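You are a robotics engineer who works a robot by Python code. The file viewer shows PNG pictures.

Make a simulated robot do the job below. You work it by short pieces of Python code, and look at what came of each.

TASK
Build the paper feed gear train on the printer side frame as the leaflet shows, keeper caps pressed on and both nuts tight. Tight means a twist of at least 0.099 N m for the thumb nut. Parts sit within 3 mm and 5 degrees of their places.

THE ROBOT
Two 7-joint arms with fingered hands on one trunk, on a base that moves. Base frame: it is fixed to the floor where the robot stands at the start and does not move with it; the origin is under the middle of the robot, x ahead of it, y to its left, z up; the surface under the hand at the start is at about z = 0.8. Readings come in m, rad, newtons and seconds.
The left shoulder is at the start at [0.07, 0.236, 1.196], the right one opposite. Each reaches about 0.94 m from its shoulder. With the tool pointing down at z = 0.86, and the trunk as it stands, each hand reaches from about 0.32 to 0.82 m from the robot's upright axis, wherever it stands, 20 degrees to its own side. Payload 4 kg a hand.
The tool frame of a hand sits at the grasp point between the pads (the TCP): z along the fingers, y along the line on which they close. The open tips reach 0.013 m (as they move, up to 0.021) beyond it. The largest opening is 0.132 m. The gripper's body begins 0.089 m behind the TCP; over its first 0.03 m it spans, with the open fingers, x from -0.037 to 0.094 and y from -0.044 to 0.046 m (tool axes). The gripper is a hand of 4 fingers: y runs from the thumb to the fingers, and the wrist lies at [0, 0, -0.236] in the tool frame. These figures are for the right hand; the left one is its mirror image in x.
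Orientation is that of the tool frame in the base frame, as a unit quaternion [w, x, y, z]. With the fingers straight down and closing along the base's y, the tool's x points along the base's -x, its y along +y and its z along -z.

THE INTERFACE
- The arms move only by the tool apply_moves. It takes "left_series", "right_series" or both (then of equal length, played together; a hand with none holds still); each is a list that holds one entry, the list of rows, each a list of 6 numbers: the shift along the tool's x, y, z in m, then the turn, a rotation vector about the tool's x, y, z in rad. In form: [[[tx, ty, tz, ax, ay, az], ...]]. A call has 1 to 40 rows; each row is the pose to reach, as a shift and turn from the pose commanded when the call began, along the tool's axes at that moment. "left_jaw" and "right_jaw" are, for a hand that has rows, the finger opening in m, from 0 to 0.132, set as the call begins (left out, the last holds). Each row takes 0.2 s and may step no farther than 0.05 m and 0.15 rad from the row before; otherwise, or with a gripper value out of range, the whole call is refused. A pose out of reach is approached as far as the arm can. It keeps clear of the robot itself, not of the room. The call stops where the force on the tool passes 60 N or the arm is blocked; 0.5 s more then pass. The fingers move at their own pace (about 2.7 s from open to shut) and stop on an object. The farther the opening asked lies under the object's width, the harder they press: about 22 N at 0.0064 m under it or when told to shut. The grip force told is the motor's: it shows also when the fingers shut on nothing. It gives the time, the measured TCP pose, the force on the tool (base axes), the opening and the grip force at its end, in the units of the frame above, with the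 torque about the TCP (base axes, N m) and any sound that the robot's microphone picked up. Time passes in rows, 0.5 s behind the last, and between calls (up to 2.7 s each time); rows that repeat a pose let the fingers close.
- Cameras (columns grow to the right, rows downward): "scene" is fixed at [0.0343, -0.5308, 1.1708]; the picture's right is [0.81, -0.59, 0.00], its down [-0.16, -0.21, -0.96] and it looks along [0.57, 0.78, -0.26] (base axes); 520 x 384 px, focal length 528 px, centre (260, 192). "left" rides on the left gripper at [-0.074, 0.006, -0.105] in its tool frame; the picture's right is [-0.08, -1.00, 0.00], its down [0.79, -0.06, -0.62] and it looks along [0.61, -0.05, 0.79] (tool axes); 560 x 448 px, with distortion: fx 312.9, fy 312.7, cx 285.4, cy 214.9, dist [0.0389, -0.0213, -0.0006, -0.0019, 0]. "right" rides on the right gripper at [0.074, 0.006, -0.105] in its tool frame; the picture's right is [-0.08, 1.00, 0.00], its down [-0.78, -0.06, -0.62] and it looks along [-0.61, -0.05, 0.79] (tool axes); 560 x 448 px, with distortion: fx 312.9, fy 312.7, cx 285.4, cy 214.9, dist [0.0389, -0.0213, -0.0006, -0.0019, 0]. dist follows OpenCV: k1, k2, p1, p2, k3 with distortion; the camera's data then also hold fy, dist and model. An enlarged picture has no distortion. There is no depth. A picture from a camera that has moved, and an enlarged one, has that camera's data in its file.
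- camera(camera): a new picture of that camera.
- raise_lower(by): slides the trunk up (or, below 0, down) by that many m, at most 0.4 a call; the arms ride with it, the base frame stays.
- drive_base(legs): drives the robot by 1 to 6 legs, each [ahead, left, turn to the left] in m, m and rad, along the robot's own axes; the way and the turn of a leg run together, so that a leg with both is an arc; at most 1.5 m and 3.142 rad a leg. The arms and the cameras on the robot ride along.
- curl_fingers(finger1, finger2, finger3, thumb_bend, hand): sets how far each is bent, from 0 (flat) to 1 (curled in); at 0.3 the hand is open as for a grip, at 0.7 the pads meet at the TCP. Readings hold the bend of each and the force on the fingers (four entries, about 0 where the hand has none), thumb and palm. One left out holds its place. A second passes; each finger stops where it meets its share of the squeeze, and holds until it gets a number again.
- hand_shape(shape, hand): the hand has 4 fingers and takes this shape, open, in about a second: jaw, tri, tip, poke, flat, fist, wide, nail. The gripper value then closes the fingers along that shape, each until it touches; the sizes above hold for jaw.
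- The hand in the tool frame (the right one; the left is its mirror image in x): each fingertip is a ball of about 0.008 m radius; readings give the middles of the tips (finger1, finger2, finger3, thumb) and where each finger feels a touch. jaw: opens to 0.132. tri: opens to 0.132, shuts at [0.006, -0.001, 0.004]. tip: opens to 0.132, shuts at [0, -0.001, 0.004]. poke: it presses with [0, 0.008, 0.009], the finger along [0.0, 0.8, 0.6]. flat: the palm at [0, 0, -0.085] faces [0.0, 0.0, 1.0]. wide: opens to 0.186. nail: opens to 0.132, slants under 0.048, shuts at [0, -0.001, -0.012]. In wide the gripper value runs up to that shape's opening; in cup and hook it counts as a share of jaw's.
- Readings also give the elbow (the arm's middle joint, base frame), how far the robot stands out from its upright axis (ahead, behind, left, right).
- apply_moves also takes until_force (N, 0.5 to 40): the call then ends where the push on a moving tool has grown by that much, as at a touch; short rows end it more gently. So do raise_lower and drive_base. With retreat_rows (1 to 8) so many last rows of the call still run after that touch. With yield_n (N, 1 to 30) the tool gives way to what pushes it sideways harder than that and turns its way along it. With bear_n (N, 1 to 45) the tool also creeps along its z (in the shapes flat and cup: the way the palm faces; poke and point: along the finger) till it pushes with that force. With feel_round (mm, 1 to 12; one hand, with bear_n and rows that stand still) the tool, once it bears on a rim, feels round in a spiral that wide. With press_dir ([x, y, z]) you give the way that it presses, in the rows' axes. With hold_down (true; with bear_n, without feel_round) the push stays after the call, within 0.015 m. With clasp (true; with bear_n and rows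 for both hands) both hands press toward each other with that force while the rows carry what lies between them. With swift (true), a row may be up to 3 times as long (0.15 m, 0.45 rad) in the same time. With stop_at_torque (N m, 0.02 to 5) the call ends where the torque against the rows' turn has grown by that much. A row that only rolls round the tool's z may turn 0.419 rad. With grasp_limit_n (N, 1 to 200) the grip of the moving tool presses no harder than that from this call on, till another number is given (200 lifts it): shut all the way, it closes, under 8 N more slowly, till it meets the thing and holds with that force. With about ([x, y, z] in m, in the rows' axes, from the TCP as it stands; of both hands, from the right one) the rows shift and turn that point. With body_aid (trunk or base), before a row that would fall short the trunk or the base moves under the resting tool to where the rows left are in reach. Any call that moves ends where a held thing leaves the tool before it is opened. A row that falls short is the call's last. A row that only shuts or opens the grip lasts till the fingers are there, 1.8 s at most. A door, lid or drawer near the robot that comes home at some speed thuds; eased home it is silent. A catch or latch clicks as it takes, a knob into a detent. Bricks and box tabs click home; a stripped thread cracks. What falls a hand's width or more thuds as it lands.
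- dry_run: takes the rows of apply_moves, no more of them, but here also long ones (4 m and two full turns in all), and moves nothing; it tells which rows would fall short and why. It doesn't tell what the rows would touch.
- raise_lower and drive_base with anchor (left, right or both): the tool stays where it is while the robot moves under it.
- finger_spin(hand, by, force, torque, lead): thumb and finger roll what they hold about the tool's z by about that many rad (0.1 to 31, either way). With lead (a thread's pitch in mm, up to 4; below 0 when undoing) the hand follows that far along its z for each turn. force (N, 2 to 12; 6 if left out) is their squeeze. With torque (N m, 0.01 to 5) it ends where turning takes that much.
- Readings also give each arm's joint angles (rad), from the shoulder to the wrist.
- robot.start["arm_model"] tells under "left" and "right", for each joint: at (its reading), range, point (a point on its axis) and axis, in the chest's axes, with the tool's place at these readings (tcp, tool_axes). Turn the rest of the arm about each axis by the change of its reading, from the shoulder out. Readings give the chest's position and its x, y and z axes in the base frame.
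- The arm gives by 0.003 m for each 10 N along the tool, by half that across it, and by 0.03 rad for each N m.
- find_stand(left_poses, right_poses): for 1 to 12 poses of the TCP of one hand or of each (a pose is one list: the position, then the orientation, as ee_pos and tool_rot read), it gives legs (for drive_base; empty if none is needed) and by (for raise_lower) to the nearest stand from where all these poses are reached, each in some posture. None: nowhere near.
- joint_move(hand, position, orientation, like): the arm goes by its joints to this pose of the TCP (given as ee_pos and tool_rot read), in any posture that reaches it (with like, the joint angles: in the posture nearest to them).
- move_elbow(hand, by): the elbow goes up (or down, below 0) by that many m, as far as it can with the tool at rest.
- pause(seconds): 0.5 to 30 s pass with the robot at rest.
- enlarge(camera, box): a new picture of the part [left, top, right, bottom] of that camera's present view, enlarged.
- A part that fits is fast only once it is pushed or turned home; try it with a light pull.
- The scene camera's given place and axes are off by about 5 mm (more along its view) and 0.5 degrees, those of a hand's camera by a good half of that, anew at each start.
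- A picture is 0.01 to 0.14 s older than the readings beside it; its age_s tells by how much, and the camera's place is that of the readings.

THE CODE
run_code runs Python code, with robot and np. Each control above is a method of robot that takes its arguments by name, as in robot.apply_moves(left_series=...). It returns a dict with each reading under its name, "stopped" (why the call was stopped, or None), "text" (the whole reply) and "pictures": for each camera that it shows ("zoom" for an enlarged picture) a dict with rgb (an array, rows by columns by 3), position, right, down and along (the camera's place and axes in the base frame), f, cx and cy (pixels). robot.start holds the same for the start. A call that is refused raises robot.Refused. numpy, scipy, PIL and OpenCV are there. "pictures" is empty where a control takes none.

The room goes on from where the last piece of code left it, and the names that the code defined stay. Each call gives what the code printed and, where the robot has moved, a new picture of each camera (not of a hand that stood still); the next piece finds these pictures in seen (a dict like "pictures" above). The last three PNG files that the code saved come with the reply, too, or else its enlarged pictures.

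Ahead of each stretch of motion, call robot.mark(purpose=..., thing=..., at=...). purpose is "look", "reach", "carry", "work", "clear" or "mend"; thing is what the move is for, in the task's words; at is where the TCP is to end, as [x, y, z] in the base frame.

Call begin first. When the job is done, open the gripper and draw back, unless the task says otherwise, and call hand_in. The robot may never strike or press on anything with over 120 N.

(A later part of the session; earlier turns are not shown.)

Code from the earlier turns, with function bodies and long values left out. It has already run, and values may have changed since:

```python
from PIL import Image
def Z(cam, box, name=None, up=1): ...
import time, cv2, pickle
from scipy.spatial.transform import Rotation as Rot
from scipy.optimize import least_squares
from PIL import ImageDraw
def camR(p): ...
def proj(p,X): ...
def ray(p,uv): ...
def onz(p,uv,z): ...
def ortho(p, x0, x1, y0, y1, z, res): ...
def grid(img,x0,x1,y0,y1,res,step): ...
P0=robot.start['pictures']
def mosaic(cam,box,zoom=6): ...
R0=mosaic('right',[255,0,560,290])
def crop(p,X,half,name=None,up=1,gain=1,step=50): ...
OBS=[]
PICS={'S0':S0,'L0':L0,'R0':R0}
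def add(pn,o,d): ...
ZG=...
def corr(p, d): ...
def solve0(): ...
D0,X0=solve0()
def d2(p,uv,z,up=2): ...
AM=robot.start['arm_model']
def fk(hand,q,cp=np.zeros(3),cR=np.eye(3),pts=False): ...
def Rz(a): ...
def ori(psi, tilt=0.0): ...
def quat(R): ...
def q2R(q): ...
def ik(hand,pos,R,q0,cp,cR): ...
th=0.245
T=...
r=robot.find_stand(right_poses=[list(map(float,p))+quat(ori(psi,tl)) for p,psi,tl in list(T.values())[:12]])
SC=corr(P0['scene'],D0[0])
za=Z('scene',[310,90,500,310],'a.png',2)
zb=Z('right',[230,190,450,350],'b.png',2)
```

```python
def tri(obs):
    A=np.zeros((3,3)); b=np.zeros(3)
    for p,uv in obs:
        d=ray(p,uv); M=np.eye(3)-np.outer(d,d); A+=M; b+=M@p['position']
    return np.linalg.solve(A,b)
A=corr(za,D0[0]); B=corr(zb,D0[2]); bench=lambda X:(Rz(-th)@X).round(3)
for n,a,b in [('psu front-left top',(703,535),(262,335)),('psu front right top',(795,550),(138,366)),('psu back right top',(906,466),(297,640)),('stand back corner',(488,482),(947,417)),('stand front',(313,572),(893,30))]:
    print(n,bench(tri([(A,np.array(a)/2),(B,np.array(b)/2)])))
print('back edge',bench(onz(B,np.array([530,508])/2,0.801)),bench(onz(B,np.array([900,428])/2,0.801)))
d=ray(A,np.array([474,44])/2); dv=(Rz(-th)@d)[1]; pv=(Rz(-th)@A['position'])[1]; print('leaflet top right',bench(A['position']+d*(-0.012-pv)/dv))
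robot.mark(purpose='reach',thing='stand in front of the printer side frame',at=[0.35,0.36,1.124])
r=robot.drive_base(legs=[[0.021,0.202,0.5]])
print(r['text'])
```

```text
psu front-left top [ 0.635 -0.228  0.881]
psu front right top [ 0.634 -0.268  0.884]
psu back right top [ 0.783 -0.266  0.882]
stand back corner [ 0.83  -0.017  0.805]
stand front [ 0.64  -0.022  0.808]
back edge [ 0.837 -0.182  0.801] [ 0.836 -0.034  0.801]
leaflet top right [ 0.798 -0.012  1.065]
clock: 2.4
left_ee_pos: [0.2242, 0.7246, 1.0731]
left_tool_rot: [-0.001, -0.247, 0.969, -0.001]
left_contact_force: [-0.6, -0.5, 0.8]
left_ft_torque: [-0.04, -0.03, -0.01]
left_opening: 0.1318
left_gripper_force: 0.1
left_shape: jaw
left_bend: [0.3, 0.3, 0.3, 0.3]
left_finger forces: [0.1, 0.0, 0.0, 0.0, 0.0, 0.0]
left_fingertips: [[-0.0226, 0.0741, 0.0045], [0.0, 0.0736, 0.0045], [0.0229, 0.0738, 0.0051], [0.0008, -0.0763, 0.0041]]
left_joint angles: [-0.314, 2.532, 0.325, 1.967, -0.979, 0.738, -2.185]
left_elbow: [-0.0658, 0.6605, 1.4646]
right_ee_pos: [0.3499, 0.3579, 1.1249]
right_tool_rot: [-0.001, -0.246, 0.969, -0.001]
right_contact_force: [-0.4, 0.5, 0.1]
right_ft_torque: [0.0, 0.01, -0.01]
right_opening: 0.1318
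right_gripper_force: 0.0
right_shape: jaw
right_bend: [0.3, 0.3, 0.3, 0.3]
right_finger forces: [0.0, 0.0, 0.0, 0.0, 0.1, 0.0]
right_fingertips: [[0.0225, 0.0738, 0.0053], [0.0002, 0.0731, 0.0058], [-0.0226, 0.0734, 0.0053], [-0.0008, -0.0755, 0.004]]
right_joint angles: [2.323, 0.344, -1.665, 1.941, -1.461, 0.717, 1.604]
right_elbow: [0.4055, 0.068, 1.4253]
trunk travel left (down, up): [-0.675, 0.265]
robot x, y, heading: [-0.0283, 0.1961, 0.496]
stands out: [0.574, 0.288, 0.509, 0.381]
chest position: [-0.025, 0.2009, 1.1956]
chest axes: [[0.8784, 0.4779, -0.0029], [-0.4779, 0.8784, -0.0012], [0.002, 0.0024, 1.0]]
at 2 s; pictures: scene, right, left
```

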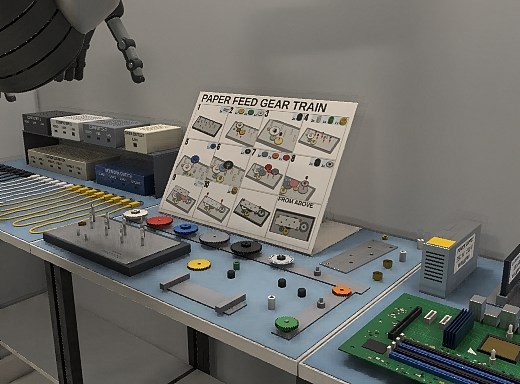

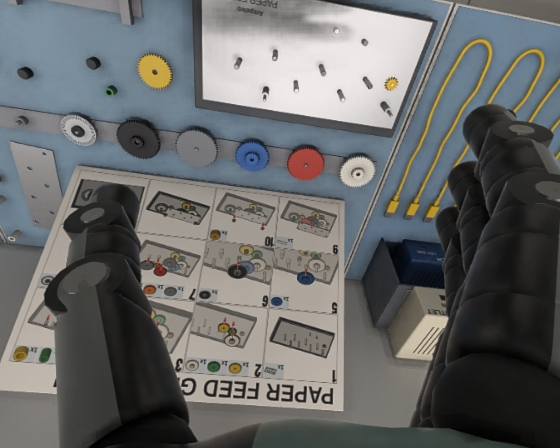

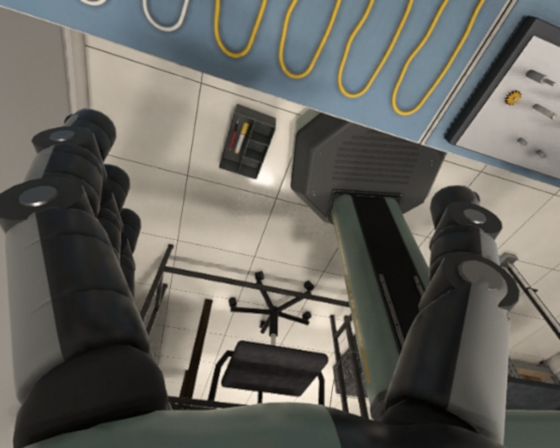

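```python
def tool(r,h='right'): return np.array(r[h+'_ee_pos']),q2R(r[h+'_tool_rot'])
for rr,pp in [(robot.start,P0['right']),(r,seen['right'])]:
    p,R=tool(rr); print(R.T@(pp['position']-p), (R.T@camR(pp)).T.ravel())
for rr,pp in [(robot.start,P0['left']),(r,seen['left'])]:
    p,R=tool(rr,'left'); print(R.T@(pp['position']-p), (R.T@camR(pp)).T.ravel())
print(r['right_ee_pos'],r['right_tool_rot'],type(r['right_ee_pos']))
c=robot.camera(camera='right'); print(c['text']); print({a:b for a,b in c['pictures']['right'].items() if a!='rgb'})
R1=mosaic('right',[0,0,440,250]); PICS['R1']=R1; r1=r
print(R1['rgb'].shape)
print(crop(R1,[0.36,0.39,0.83],(700,400),'a.png',1.0).info)
print(crop(R1,[0.49,0.42,0.82],(700,300),'b.png',1.0).info)
print(crop(R1,[0.52,0.16,0.81],(620,520),'c.png',1.0).info)
```

```text
[ 0.0745  0.0056 -0.1058] [-0.0771  0.997  -0.0002 -0.7842 -0.0607 -0.6175 -0.6157 -0.0474  0.7865]
[ 0.0735  0.0059 -0.1068] [-0.0786  0.9969 -0.     -0.7849 -0.0619 -0.6165 -0.6146 -0.0484  0.7874]
[-0.074   0.0049 -0.107 ] [-0.0757 -0.9971 -0.0027  0.7856 -0.0579 -0.6161  0.6141 -0.0488  0.7877]
[-0.0731  0.0063 -0.1054] [-0.0776 -0.997   0.      0.7853 -0.0611 -0.6161  0.6142 -0.0478  0.7877]
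[0.3499, 0.3579, 1.1249] [-0.001, -0.246, 0.969, -0.001] <class 'list'>
taken
{'position': array([0.2826, 0.3283, 1.2319]), 'right': array([-0.4064,  0.9137, -0.0016]), 'down': array([0.7203, 0.3215, 0.6146]), 'along': array([ 0.5621,  0.2487, -0.7888]), 'f': 312.9, 'cx': 285.4, 'cy': 214.9, 'fy': 312.7, 'dist': array([ 0.0389, -0.0213, -0.0006, -0.0019,  0.    ]), 'model': 'radial', 'age_s': 0.101}
(1488, 2613, 3)
{'o': (1112, 18, 1.0)}
{'o': (985, 674, 1.0)}
{'o': (-39, 124, 1.0)}
at 2 s; pictures: a.png, b.png, c.png
```

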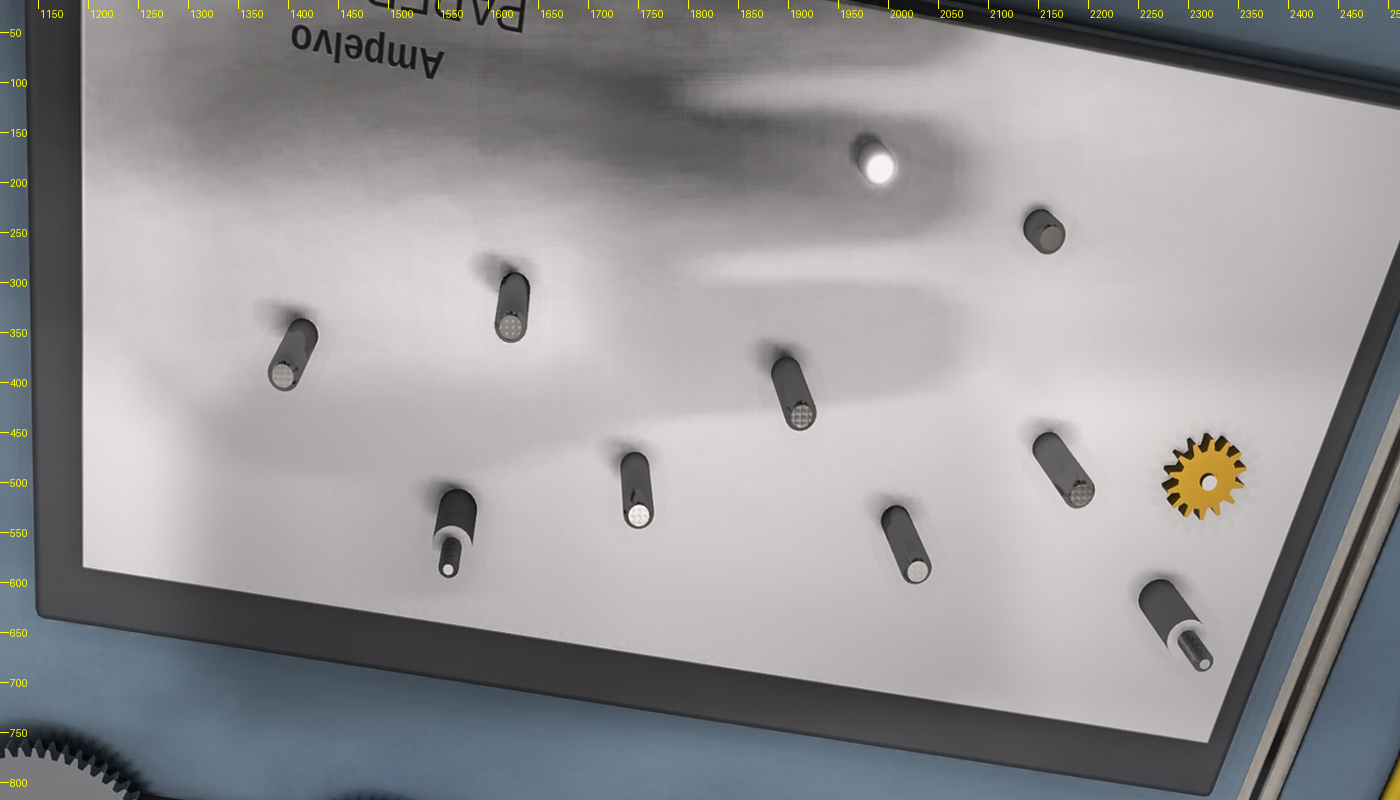

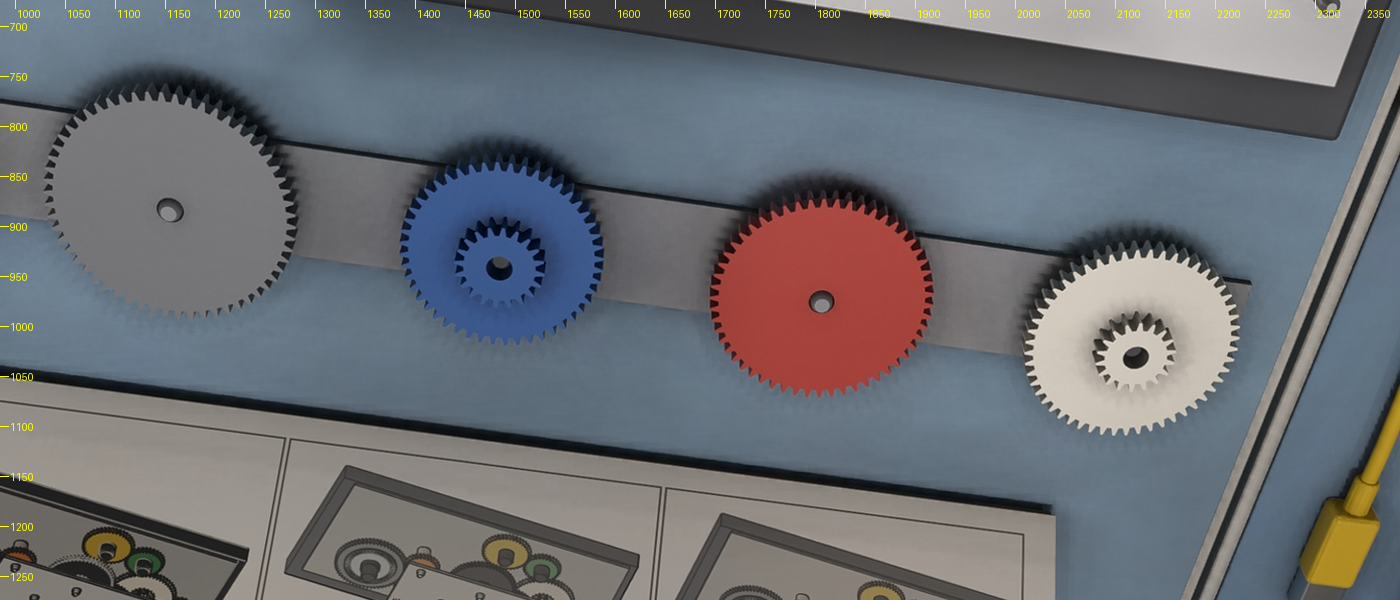

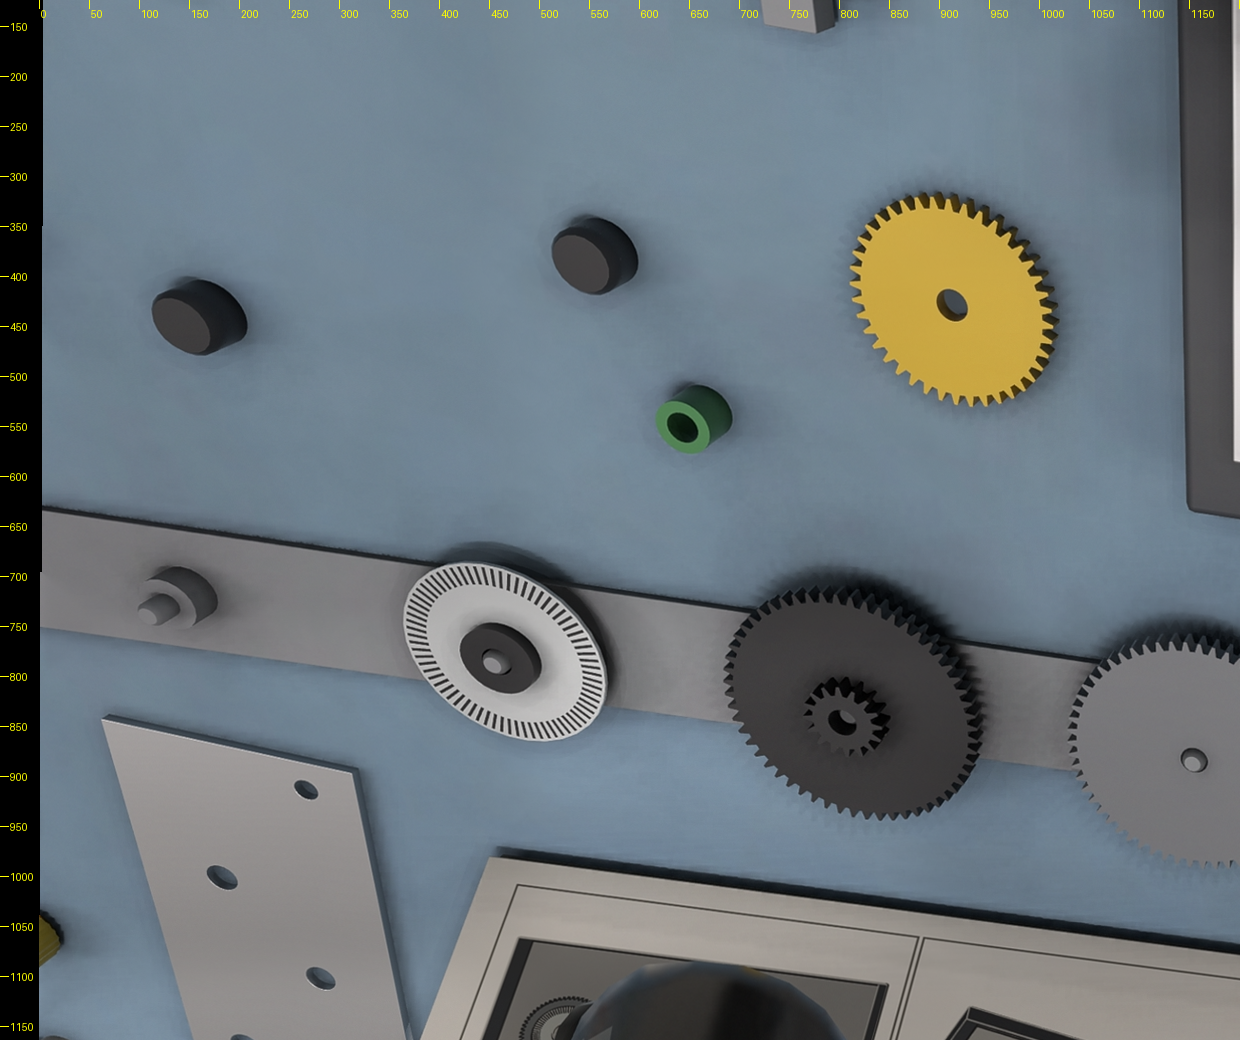

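```python
add('R1',(1112,18,1.0),dict(pY=(880,168),pG=(1050.5,238),pO=(510,327),pE=(282.5,376),pK=(801.5,416),pW=(1081,493.5),pR=(638.5,515.5),pB=(917.5,571.5),p2=(448,569.5),p1=(1205,664),mot=(1209,482.5),fFR=(83,567),fFL=(1208,743)))
add('R1',(985,674,1.0),dict(rE=(168.5,213),gB=(499,268.5),rR=(821.5,305),gW=(1135.5,357.5)))
add('R1',(-39,124,1.0),dict(gY=(952,305),c1=(581,264),c2=(181,325),sG=(682.5,427.5),r1=(151,615),rN=(492.5,664.5),gK=(842.5,722),h1=(306,790),hW=(222,877.5),hB=(320.5,978.5),qA=(352,773),qB=(102,719)))
OBS[:]=[o for o in OBS if not (o[0]=='S0' and o[1] in('fFL','fNL','fNR')) and not (o[0]=='R0' and o[1] in('c1','tA'))]
from scipy.sparse import lil_matrix
MOUNT={'scene':np.zeros(6),'left':np.zeros(6),'right':np.zeros(6)}; X=dict(X0); PN={}
def BA(verbose=True):
    cnt={}
    for o in OBS: cnt[o[1]]=cnt.get(o[1],0)+1
    names=sorted(cnt); pics=sorted({o[0] for o in OBS}); hp=[p for p in pics if PICS[p]['cam']!='scene']
    cams=['scene','left','right']; sig={'scene':[.004,.004,.008,.008,.008,.008],'left':[.003]*3+[.005]*3,'right':[.003]*3+[.005]*3}
    for n in names:
        if n not in X: o=[o for o in OBS if o[1]==n][-1]; X[n]=onz(PICS[o[0]],o[2:],0.815)
    xi=np.array([X[n] for n in names]); ix={n:i for i,n in enumerate(names)}
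    by={c:([ix[o[1]] for o in OBS if o[0]==c],np.array([o[2:] for o in OBS if o[0]==c])) for c in pics}
    lite={c:{k:v for k,v in PICS[c].items() if k!='rgb'} for c in pics}
    n0=18+6*len(hp)
    def res(x,show=False):
        D=dict(zip(cams,x[:18].reshape(3,6))); N=dict(zip(hp,x[18:n0].reshape(-1,6))); XX=x[n0:].reshape(-1,3); r=[]
        for c in pics:
            C=corr(lite[c],D[lite[c]['cam']]+N.get(c,0))
            e=proj(C,XX[by[c][0]])-by[c][1]; r.append(e.ravel()/lite[c].get('sig',0.8))
            if show: print(c,'rms %.2f'%np.sqrt((e**2).mean()),[(names[i],a.round(1)) for i,a in zip(by[c][0],e) if abs(a).max()>2.5*lite[c].get('sig',0.8)],(N.get(c,np.zeros(6))*1000).round(1))
        for c in cams: r.append(D[c]/sig[c])
        for c in hp: r.append(N[c]/np.array([.0005]*3+[.001]*3))
        for g in ZG.values():
            z=np.array([XX[ix[n],2] for n in g if n in ix]); r.append((z-z.mean())/0.0001)
        for k in 'GYWBKROE': r.append((XX[ix['p'+k]]-XX[ix['b'+k]])[:2]/0.0001)
        for k in '12': r.append((XX[ix['p'+k]]-XX[ix['s'+k]])[:2]/0.0001)
        r.append((XX-xi).ravel()/0.05)
        return np.concatenate(r)
    s=least_squares(res,np.r_[np.ravel([MOUNT[c] for c in cams]),np.ravel([PN.get(c,np.zeros(6)) for c in hp]),xi.ravel()],loss='soft_l1',f_scale=2,x_scale=0.001)
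    res(s.x,verbose)
    MOUNT.update(zip(cams,s.x[:18].reshape(3,6))); PN.update(zip(hp,s.x[18:n0].reshape(-1,6))); X.update(zip(names,s.x[n0:].reshape(-1,3)))
    if verbose: print({k:(v*1000).round(1) for k,v in MOUNT.items()})
def CP(n): 
    p=PICS[n] if isinstance(n,str) else n
    return corr(p,MOUNT[p['cam']]+(PN.get(n,0) if isinstance(n,str) else 0))
BA()
print({k:X[k] for k in ['pY','pG','pW','pE','p1','bY','gY','gW','rG','sW3','hK','kA']})
def polar(p,c,r0,r1,n=360,dr=0.00004,normal=None):
    a=np.linspace(0,2*np.pi,n,endpoint=False); rr=np.arange(r0,r1,dr)
    P=np.array(c)+np.stack([np.cos(a)[:,None]*rr,np.sin(a)[:,None]*rr,0*a[:,None]*rr],-1)
    uv=proj(p,P).astype(np.float32)-0.5
    return cv2.remap(p['rgb'],uv[...,0],uv[...,1],cv2.INTER_LINEAR).astype(np.float32),a,rr
def top(p,c,half,res=0.0001,gain=1):
    return np.clip(ortho(p,c[0]-half,c[0]+half,c[1]-half,c[1]+half,c[2],res)*float(gain),0,255).astype(np.uint8)
def rings(img,res,radii,col=(255,0,255)):
    im=Image.fromarray(img); d=ImageDraw.Draw(im); h=img.shape[0]/2
    for r in radii:
        for a in range(0,360,20): d.arc([h-r/res,h-r/res,h+r/res,h+r/res],a,a+8,fill=col)
    return np.array(im)
zg=X['rE'][2]-0.0018
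items=[('R1','gY',X['gY'][2],.021),('R0','rG',zg,.015),('R1','gW',zg,.027),('R1','gB',zg,.025),('R1','gK',zg,.028),('R1','rE',zg,.030),('R0','gO',X['gO'][2],.014),('R1','rR',zg,.027)]
ims=[rings(top(CP(pn),[*X[k][:2],z],0.033,0.0002),0.0002,[.003,r]) for pn,k,z,r in items]
Image.fromarray(np.vstack([np.hstack(ims[:4]),np.hstack(ims[4:])])).save('a.png')
items=[('R1','gY',X['gY'][2],[.003]),('R1','sG',X['sG'][2],[.003,.0055]),('R0','sW1',X['sW1'][2],[.003,.0055]),('R1','c1',X['c1'][2],[.005,.006]),('R0','n1',X['n1'][2],[.002,.008]),('R1','hW',X['hW'][2],[.003]),('R1','h1',X['h1'][2],[.002]),('R1','pR',X['pR'][2],[.002,.003]),('R1','p2',X['p2'][2],[.001,.002]),('R1','rN',zg-0.001,[.003,.008])]
ims=[rings(top(CP(pn),[*X[k][:2],z],0.01,0.00008,1.4)[:250,:250],0.00008,r) for pn,k,z,r in items]
Image.fromarray(np.vstack([np.hstack(ims[:5]),np.hstack(ims[5:])])).save('b.png')
```

```text
L0 rms 0.56 [] [-0.  -0.  -0.1 -0.1  0.1  0.1]
R0 rms 0.37 [] [ 0.   0.5 -0.5 -0.4 -0.4  1.5]
R1 rms 0.43 [] [-0.  -0.5  0.5  0.2  0.4 -1.5]
S0 rms 0.43 [] [0. 0. 0. 0. 0. 0.]
{'scene': array([-2.2,  0.2, -0.1, -3.5, -3.6,  1.6]), 'left': array([-0.9, -0.4, -2.6, -1.6,  1.8,  2.2]), 'right': array([-0.7, -2.4,  0. , -4.9,  1.3,  0.8])}
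{'pY': array([0.3093, 0.4005, 0.8364]), 'pG': array([0.3062, 0.4353, 0.8364]), 'pW': array([0.3395, 0.4589, 0.8575]), 'pE': array([0.3817, 0.3129, 0.8576]), 'p1': array([0.3563, 0.4975, 0.8635]), 'bY': array([0.3092, 0.4006, 0.825 ]), 'gY': array([0.4441, 0.2198, 0.8056]), 'gW': array([0.4582, 0.525 , 0.8228]), 'rG': array([ 0.4299, -0.0403,  0.8186]), 'sW3': array([0.8199, 0.0458, 0.8188]), 'hK': array([0.72  , 0.0749, 0.8039]), 'kA': array([ 0.6194, -0.0145,  0.8033])}
Traceback (most recent call last):
  File "code21", line 57, in <module>
    Image.fromarray(np.vstack([np.hstack(ims[:4]),np.hstack(ims[4:])])).save('a.png')
                                                  ~~~~~~~~~^^^^^^^^^
ValueError: all the input array dimensions except for the concatenation axis must match exactly, but along dimension 0, the array at index 0 has size 331 and the array at index 3 has size 330
at 2 s; pictures: none, as the robot has not moved
```

```python
def top(p,c,half,res=0.0001,gain=1):
    n=int(round(2*half/res)); g=(np.arange(n)+0.5-n/2)*res
    A,B=np.meshgrid(-g,-g,indexing='ij')
    P=np.stack([c[0]+A,c[1]+B,np.full_like(A,c[2])],-1)
    uv=proj(p,P).astype(np.float32)-0.5
    return np.clip(cv2.remap(np.ascontiguousarray(p['rgb']),uv[...,0],uv[...,1],cv2.INTER_CUBIC)*float(gain),0,255).astype(np.uint8)
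zg=X['rE'][2]-0.0018
items=[('R1','gY',X['gY'][2],.021),('R0','rG',zg,.015),('R1','gW',zg,.027),('R1','gB',zg,.025),('R1','gK',zg,.028),('R1','rE',zg,.030),('R0','gO',X['gO'][2],.014),('R1','rR',zg,.027)]
ims=[rings(top(CP(pn),[*X[k][:2],z],0.033,0.0002),0.0002,[.003,r]) for pn,k,z,r in items]
Image.fromarray(np.vstack([np.hstack(ims[:4]),np.hstack(ims[4:])])).save('a.png')
items=[('R1','gY',X['gY'][2],[.003]),('R1','sG',X['sG'][2],[.003,.0055]),('R0','sW1',X['sW1'][2],[.003,.0055]),('R1','c1',X['c1'][2],[.005,.006]),('R0','n1',X['n1'][2],[.002,.008]),('R1','hW',X['hW'][2],[.003]),('R1','h1',X['h1'][2],[.002]),('R1','pR',X['pR'][2],[.002,.003]),('R1','p2',X['p2'][2],[.001,.002]),('R1','rN',zg-0.001,[.003,.008])]
ims=[rings(top(CP(pn),[*X[k][:2],z],0.01,0.00008,1.4),0.00008,r) for pn,k,z,r in items]
Image.fromarray(np.vstack([np.hstack(ims[:5]),np.hstack(ims[5:])])).save('b.png')
```

```text
at 2 s; pictures: a.png, b.png
```

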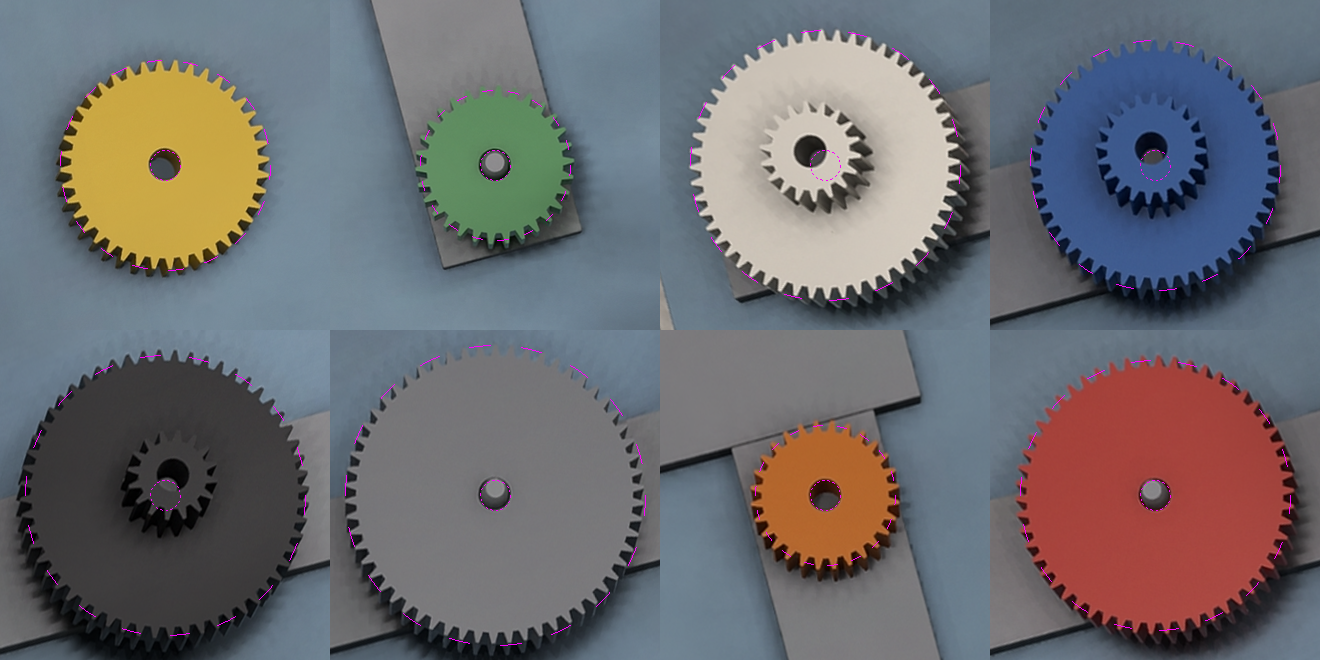

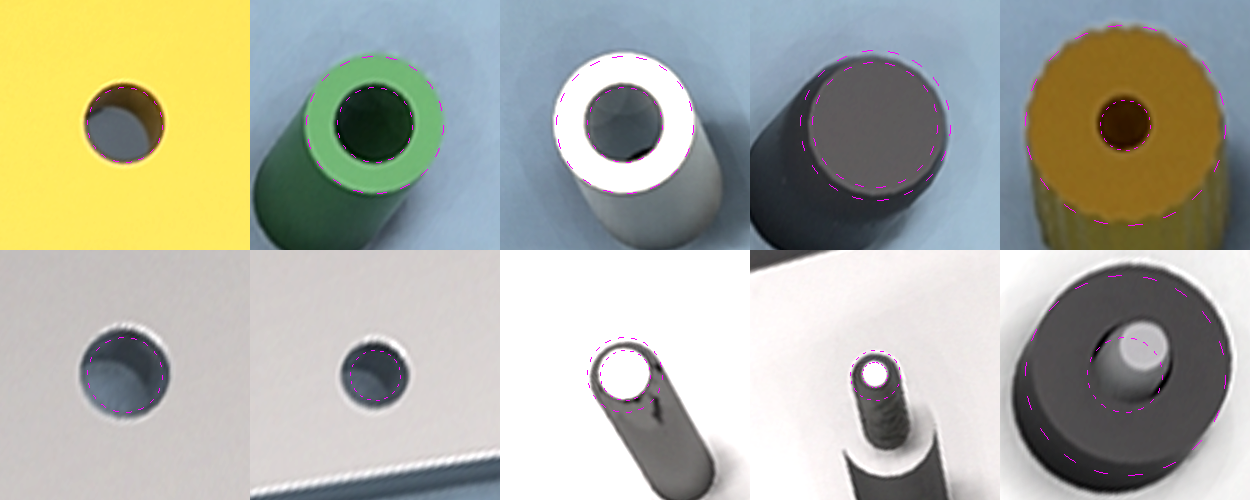

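```python
robot.mark(purpose='reach',thing='yellow gear',at=[0.444,0.220,0.8135])
r=robot.hand_shape(shape='tip',hand='right')
print('\n'.join(l for l in r['text'].split('\n') if not l.startswith('left')))
z=Z('scene',[30,0,190,110],'a.png',1.6)
```

```text
clock: 3.3
right_ee_pos: [0.3502, 0.3576, 1.1248]
right_tool_rot: [-0.001, -0.246, 0.969, -0.001]
right_contact_force: [0.4, -0.1, 0.6]
right_ft_torque: [0.0, 0.01, 0.0]
right_opening: 0.1319
right_gripper_force: 0.1
right_shape: tip
right_bend: [0.05, 0.3, 0.05, 0.26]
right_finger forces: [0.0, 0.0, 0.0, 0.0, 0.0, 0.1]
right_fingertips: [[0.0236, 0.0994, -0.0093], [0.0002, 0.0731, 0.0058], [-0.0233, 0.099, -0.009], [0.001, -0.0754, 0.0038]]
right_joint angles: [2.323, 0.344, -1.665, 1.941, -1.461, 0.717, 1.604]
right_elbow: [0.4064, 0.0667, 1.4197]
trunk travel left (down, up): [-0.675, 0.265]
robot x, y, heading: [-0.0282, 0.1959, 0.494]
stands out: [0.574, 0.288, 0.509, 0.382]
chest position: [-0.0246, 0.2005, 1.1956]
chest axes: [[0.8785, 0.4777, -0.003], [-0.4777, 0.8785, -0.0009], [0.0022, 0.0022, 1.0]]
at 3 s; pictures: scene, a.png
```

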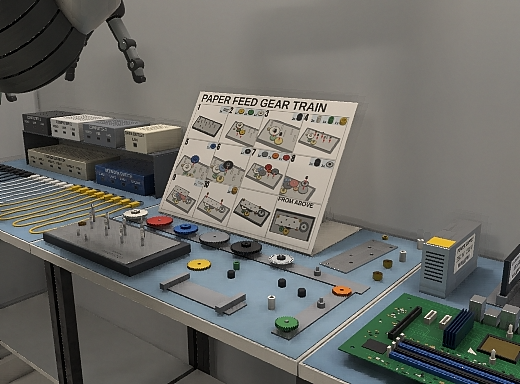

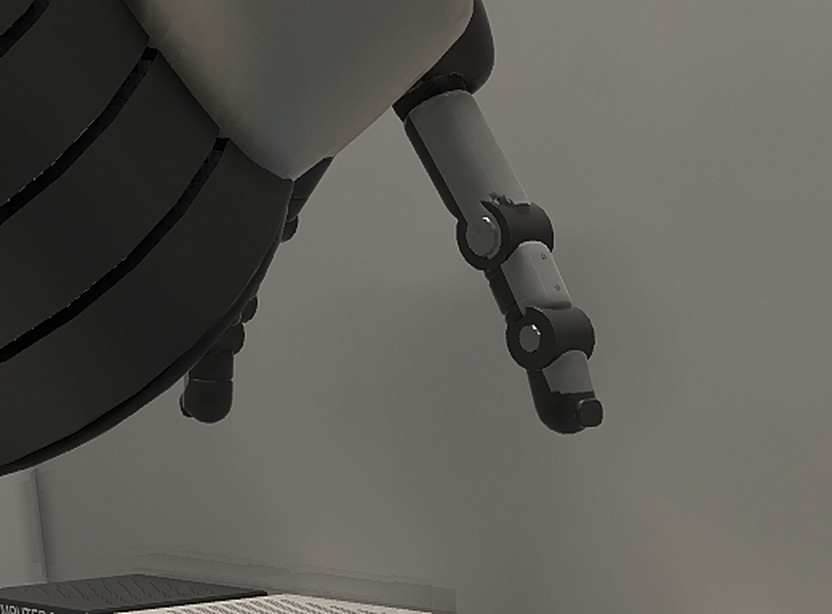

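```python
from scipy.spatial.transform import Slerp
TZ=0.8005
ST={'r':r}
LOG=[]
def cur(): return tool(ST['r'])
def psi_of(R): return (np.degrees(np.arctan2(R[1,1],R[0,1]))-90+90)%360-90
def show(r,extra=True):
    p,R=tool(r); t=np.array(r['right_fingertips'])
    print('t=%.1f'%r['clock'],'stop:',r['stopped'],'| pos',p,'psi %.1f'%psi_of(R),'z-axis',R[:,2].round(3),'| F',r['right_contact_force'],'T',r['right_ft_torque'],'| open',r['right_opening'],'grip',r['right_gripper_force'],'ff',r['right_finger forces'],'| tips',t[1],t[3])
    keys=('left','right_ee','right_tool','right_contact','right_ft','right_open','right_grip','right_shape','right_bend','right_finger','right_joint','right_elbow','trunk','robot x','stands','chest','clock')
    o=[l for l in r['text'].split('\n') if not l.startswith(keys)]
    if o: print('   ',o)
def did(r,quiet=False):
    ST['r']=r; LOG.append({k:v for k,v in r.items() if k!='pictures'})
    if not quiet: show(r)
    return r
def torows(poses,p0=None,R0=None):
    if p0 is None: p0,R0=cur()
    return [[*map(float,R0.T@(p-p0)),*map(float,Rot.from_matrix(R0.T@R).as_rotvec())] for p,R in poses]
def plan(wps,R1,v=0.034,w=0.12,blend=0.04,rot=(0.0,1.0),nmin=3,start=None):
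    p0,R0=start or cur(); W=[p0]+[np.array(x,float) for x in wps]; pts=[W[0]]
    for i in range(1,len(W)-1):
        a,b=W[i-1]-W[i],W[i+1]-W[i]; la,lb=np.linalg.norm(a),np.linalg.norm(b)
        A=W[i]+a/la*min(blend,la*0.5); B=W[i]+b/lb*min(blend,lb*0.5)
        pts+=[(1-t)**2*A+2*t*(1-t)*W[i]+t*t*B for t in np.linspace(0,1,12)]
    pts=np.array(pts+[W[-1]]); s=np.r_[0,np.cumsum(np.linalg.norm(np.diff(pts,axis=0),axis=1)+1e-9)]; L=s[-1]
    # yaw is interpolated without wrapping, so the wrist stays inside its range
    y0,y1=psi_of(R0),psi_of(R1); E0,E1=Rz(-np.radians(y0))@R0,Rz(-np.radians(y1))@R1
    sl=Slerp([0,1],Rot.from_matrix([E0,E1]))
    for n in range(nmin,41):
        t=np.arange(1,n+1)/n; u=(1-np.cos(np.pi*t))/2
        P=np.stack([np.interp(u*L,s,pts[:,k]) for k in range(3)],-1)
        g=np.clip((u-rot[0])/(rot[1]-rot[0]),0,1)
        if rot!=(0.0,1.0): g=0.5*g+0.5*g*g*(3-2*g)
        Rs=[Rz(np.radians(y0+(y1-y0)*x))@sl(x).as_matrix() for x in g]
        dp=np.linalg.norm(np.diff(np.vstack([p0,P]),axis=0),axis=1).max()
        dr=max(np.linalg.norm(Rot.from_matrix(a.T@b).as_rotvec()) for a,b in zip([R0]+Rs[:-1],Rs))
        if dp<=v and dr<=w: break
    return list(zip(P,Rs))
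def mv(poses,jaw=None,quiet=False,**kw):
    a=dict(right_series=[torows(poses)],**kw)
    if jaw is not None: a['right_jaw']=float(jaw)
    return did(robot.apply_moves(**a),quiet)
def rel(rows,jaw=None,quiet=False,**kw):
    a=dict(right_series=[[list(map(float,x)) for x in rows]],**kw)
    if jaw is not None: a['right_jaw']=float(jaw)
    return did(robot.apply_moves(**a),quiet)
def dry(poses):
    print('dry:',robot.dry_run(right_series=[torows(poses)])['text'][:400])
# ---- clearance model
CYL={}
for k in 'GYWBKROE': CYL['pin'+k]=[*X['p'+k][:2],0.003,X['p'+k][2]]
for k in '12': CYL['post'+k]=[*X['p'+k][:2],0.0045,X['s'+k][2]]; CYL['stud'+k]=[*X['p'+k][:2],0.002,X['p'+k][2]]
CYL['mot']=[*X['mot'][:2],0.0075,X['mot'][2]]
for n,k,rr,z in [('yellow','gY',.021,X['gY'][2]),('green','rG',.0155,zg),('white','gW',.027,zg),('blue','gB',.025,zg),('black','gK',.029,zg),('grey','rE',.03,zg),('orange','gO',.0148,X['gO'][2]),('red','rR',.0275,zg),('enc','rN',.0225,zg-.003),
   ('whiteS','gW',.009,zg+.006),('blueS','gB',.011,zg+.006),('blackS','gK',.009,zg+.006)]: CYL[n]=[*X[k][:2],rr,z]
for k in ['rG','rE','rR','rN','r1','r2','gW','gB','gK']: CYL['peg'+k]=[*X[k][:2],0.006,X['rG'][2]]
for k,rr in [('c1',.0065),('c2',.0065),('c3',.0065),('sG',.0055),('sW1',.0055),('sW2',.0055),('sW3',.0055),('sY',.0055),('n1',.008),('n2',.008)]: CYL[k]=[*X[k][:2],rr,X[k][2]]
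def box2(a,b,c,z,pad=0):
    a,b,c=[np.array(x[:2]) for x in (a,b,c)]; e1=(b-a)/np.linalg.norm(b-a); e2=np.array([-e1[1],e1[0]]); w=(c-b)@e2
    return [(a+b)/2+e2*w/2,e1,e2,np.linalg.norm(b-a)/2+pad,abs(w)/2+pad,z]
ub=lambda u,v:(Rz(th)@[u,v,0])[:2]
BOX={'frame':box2(X['fFL'],X['fFR'],X['fNR'],X['bY'][2]),'framebase':box2(X['fFL'],X['fFR'],X['fNR'],X['bY'][2]-0.002,0.014),'psu':box2(ub(.634,-.268),ub(.634,-.227),ub(.784,-.227),0.884),
     'bar2':box2(X['tC'],X['tD'],X['tF'],X['tC'][2]),'bar1':box2(X['tA'],X['tB'],X['tB']+X['tF']-X['tD'],X['tC'][2]),'stand':box2(ub(.64,-.02),ub(.83,-.02),ub(.83,.38),0.805),'plate':box2(X['qA'],X['qB'],X['qC'],X['qA'][2])}
def zt_of(w): return float(np.interp(w,[0,.03,.06,.09,.132],[.005,.010,.0125,.012,.005]))
def spheres(w,zt=None):
    zt=zt_of(w) if zt is None else zt; S=[]; y=w/2+0.008
    for sg,nm,k in((1,'finger',0),(-1,'thumb',.0015)):
        ch=[np.array([0,sg*(y+k),zt,.008+k]),np.array([0,sg*(y+k+.002),zt-.023,.0115+k]),np.array([0,sg*(0.6*y+0.025),zt-.048,.012+k]),np.array([0,sg*.03,-.088,.013])]
        for a,b in zip(ch[:-1],ch[1:]): S+=[(nm,a+(b-a)*t) for t in (0,.33,.66)]
    for x in(.0235,-.0235):
        a,b=np.array([x,.099,-.009,.008]),np.array([x,.03,-.088,.013]); S+=[('spare',a+(b-a)*t+[0,0,0,.002*(t>.1)]) for t in np.linspace(0,1,9)]
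    S+=[('palm',np.array([0,0,-.122,.05])),('cam',np.array([.078,.006,-.108,.023])),('wrist',np.array([0,0,-.18,.042])),('wrist',np.array([0,0,-.236,.055]))]
    return [s[0] for s in S],np.array([s[1] for s in S])
def clear(poses,w,skip=(),n=5,held=None,zt=None):
    nm,S=spheres(w,zt); best={}
    if held is not None:   # (radius, tool z of its underside)
        for a in np.linspace(0,2*np.pi,12,endpoint=False): nm=nm+['held']; S=np.vstack([S,[(held[0]-.002)*np.cos(a),(held[0]-.002)*np.sin(a),held[1]-.002,.002]])
    for i,(p,R) in enumerate(poses):
        C=p+S[:,:3]@R.T; D={}
        for k,(x,y,rr,z) in CYL.items():
            a=np.hypot(C[:,0]-x,C[:,1]-y)-rr; b=C[:,2]-z; D[k]=np.hypot(np.maximum(a,0),np.maximum(b,0))+np.minimum(np.maximum(a,b),0)
        for k,(c,e1,e2,h1,h2,z) in BOX.items():
            q=np.stack([abs((C[:,:2]-c)@e1)-h1,abs((C[:,:2]-c)@e2)-h2,C[:,2]-z],-1); D[k]=np.linalg.norm(np.maximum(q,0),axis=1)+np.minimum(q.max(1),0)
        B=C@Rz(th); D['wall']=0.835-B[:,0]
        e=np.array([.158,.257]); L=np.linalg.norm(e); e=e/L; uz=np.stack([B[:,0]-.64,B[:,2]-.808],-1)
        q=np.stack([abs(uz@e-L/2)-L/2,abs(uz@[-e[1],e[0]])-.003,abs(B[:,1]-.18)-.203],-1); D['leaflet']=np.linalg.norm(np.maximum(q,0),axis=1)+np.minimum(q.max(1),0)
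        for k,d in D.items():
            if k in skip: continue
            d=d-S[:,3]; j=d.argmin()
            if k not in best or d[j]<best[k][0]: best[k]=(d[j],nm[j],i)
    o=sorted(best.items(),key=lambda x:x[1][0])[:n]
    return ', '.join('%s %.1f(%s@%d)'%(k,v[0]*1000,v[1],v[2]) for k,v in o)
g=X['gY']
for psi in (95,105,115,125): print(psi,clear([(np.array([g[0],g[1],TZ+0.0205]),ori(psi))],0.054,skip=['yellow']))
for psi in (50,60,70,125): print('place',psi,clear([(np.array([*X['pY'][:2],X['bY'][2]+0.021]),ori(psi))],0.048,skip=['frame','framebase']))
pl=plan([[g[0],g[1],0.90],[g[0],g[1],0.842]],ori(110),v=0.04,rot=(0,0.9))
print(len(pl),clear(pl,0.09,skip=['yellow'])); dry(pl)
```

```text
95 framebase 2.9(spare@0), bar1 12.1(spare@0), frame 14.9(spare@0), black 19.8(thumb@0), sG 35.4(thumb@0)
105 bar1 8.6(spare@0), framebase 18.1(spare@0), black 21.9(thumb@0), frame 31.3(spare@0), grey 34.3(thumb@0)
115 bar1 9.3(finger@0), black 25.6(thumb@0), grey 30.5(thumb@0), framebase 30.7(thumb@0), blackS 43.9(thumb@0)
125 bar1 7.4(finger@0), framebase 24.2(thumb@0), grey 28.1(thumb@0), black 30.4(thumb@0), frame 40.8(thumb@0)
place 50 pinK 12.5(thumb@0), pinG 14.5(finger@0), pinO 18.4(thumb@0), pinY 21.0(thumb@0), pinR 24.3(thumb@0)
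place 60 pinK 6.4(thumb@0), pinG 19.7(finger@0), pinR 19.9(thumb@0), pinY 21.0(thumb@0), pinO 21.3(thumb@0)
place 70 pinK 0.2(thumb@0), pinR 17.4(thumb@0), pinY 21.0(finger@0), pinG 24.7(finger@0), pinO 25.9(thumb@0)
place 125 pinK 4.5(thumb@0), pinB 13.7(thumb@0), pinY 21.0(thumb@0), pinW 21.2(thumb@0), pinG 21.4(thumb@0)
26 bar1 13.6(finger@25), black 15.9(thumb@25), grey 24.0(thumb@25), blackS 32.8(thumb@25), framebase 36.0(spare@25)
dry: every row is in reach
right fingertips at the last pose, as now bent (base frame): [[0.358, 0.163, 0.851], [0.373, 0.193, 0.837], [0.342, 0.207, 0.851], [0.514, 0.245, 0.838]]
at 3 s; pictures: scene
```

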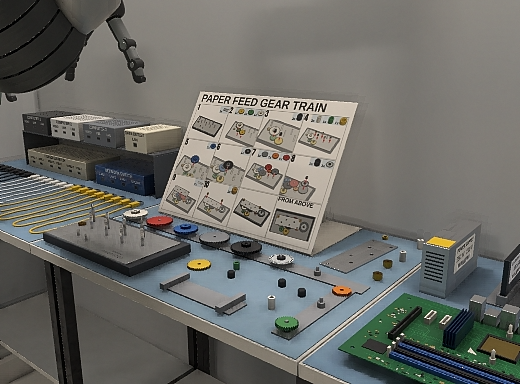

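```python
robot.mark(purpose='reach',thing='yellow gear',at=[float(g[0]),float(g[1]),0.82])
r=mv(pl,jaw=0.054)
print(r['right_fingertips'],r['right_joint angles'],r['chest position'])
def camtool():
    R=Rot.from_matrix(np.array([[-0.0778,0.997,0],[-0.7846,-0.0613,-0.617],[-0.6151,-0.0479,0.787]]).T).as_matrix()
    return np.array([0.074,0.006,-0.105]),R
c=r['pictures']['right']; p,R=tool(r); print(R.T@(c['position']-p))
R2=mosaic('right',[60,0,520,330]); PICS['R2']=R2; r2=r
S2=mosaic('scene',[140,170,270,300])
print(crop(CP(R2),[g[0],g[1],0.815],(750,480),'a.png',0.9).info)
print(crop(CP(S2),[g[0],g[1],0.86],(330,280),'b.png',1.6,1.5).info)
```

```text
t=9.5 stop: None | pos [0.4424 0.2189 0.8416] psi 110.2 z-axis [-0.004 -0.002 -1.   ] | F [0.4, -0.2, -0.2] T [0.02, -0.02, 0.03] | open 0.0543 grip 0.0 ff [0.0, 0.0, 0.1, 0.1, 0.1, 0.1] | tips [0.     0.0352 0.0062] [ 0.0002 -0.0367  0.0039]
    ["right joints allow a turn about the tool's z of: [2.967, -2.967]"]
[[0.0229, 0.1011, -0.0107], [0.0, 0.0352, 0.0062], [-0.0235, 0.1008, -0.011], [0.0002, -0.0367, 0.0039]] [1.96, 0.717, -2.213, 2.178, -1.098, 0.033, -0.051] [-0.0251, 0.2002, 1.1964]
Traceback (most recent call last):
  File "code25", line 8, in <module>
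    c=r['pictures']['right']; p,R=tool(r); print(R.T@(c['position']-p))
      ~~~~~~~~~~~~~^^^^^^^^^
KeyError: 'right'
at 10 s; pictures: scene, right
```

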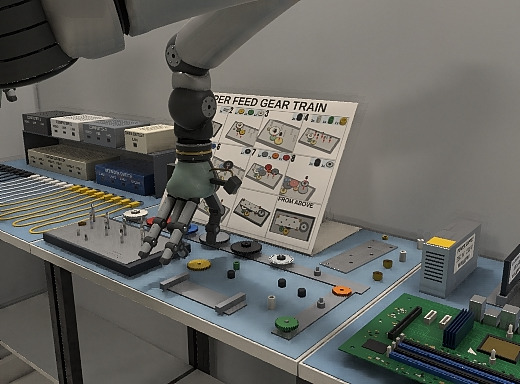

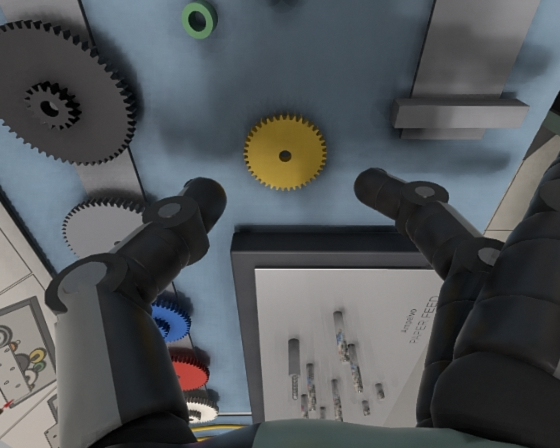

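```python
def zt_of(w): return 0.0053
R2=mosaic('right',[20,0,540,430]); PICS['R2']=R2; r2=r
p,R=tool(r); print(R.T@(R2['position']-p))
S2=mosaic('scene',[125,170,270,300])
print(crop(CP(R2),[g[0],g[1],0.81],(750,480),'a.png',0.9).info)
print(crop(CP(R2),[0.37,0.39,0.85],(500,420),'b.png',1.2).info)
print(crop(CP(S2),[g[0]-0.03,g[1],0.86],(380,280),'c.png',1.6,1.6).info)
```

```text
[ 0.0743  0.0065 -0.1073]
{'o': (794, 491, 0.9)}
{'o': (1255, 1986, 1.2)}
{'o': (-35, 128, 1.6)}
at 10 s; pictures: a.png, b.png, c.png
```

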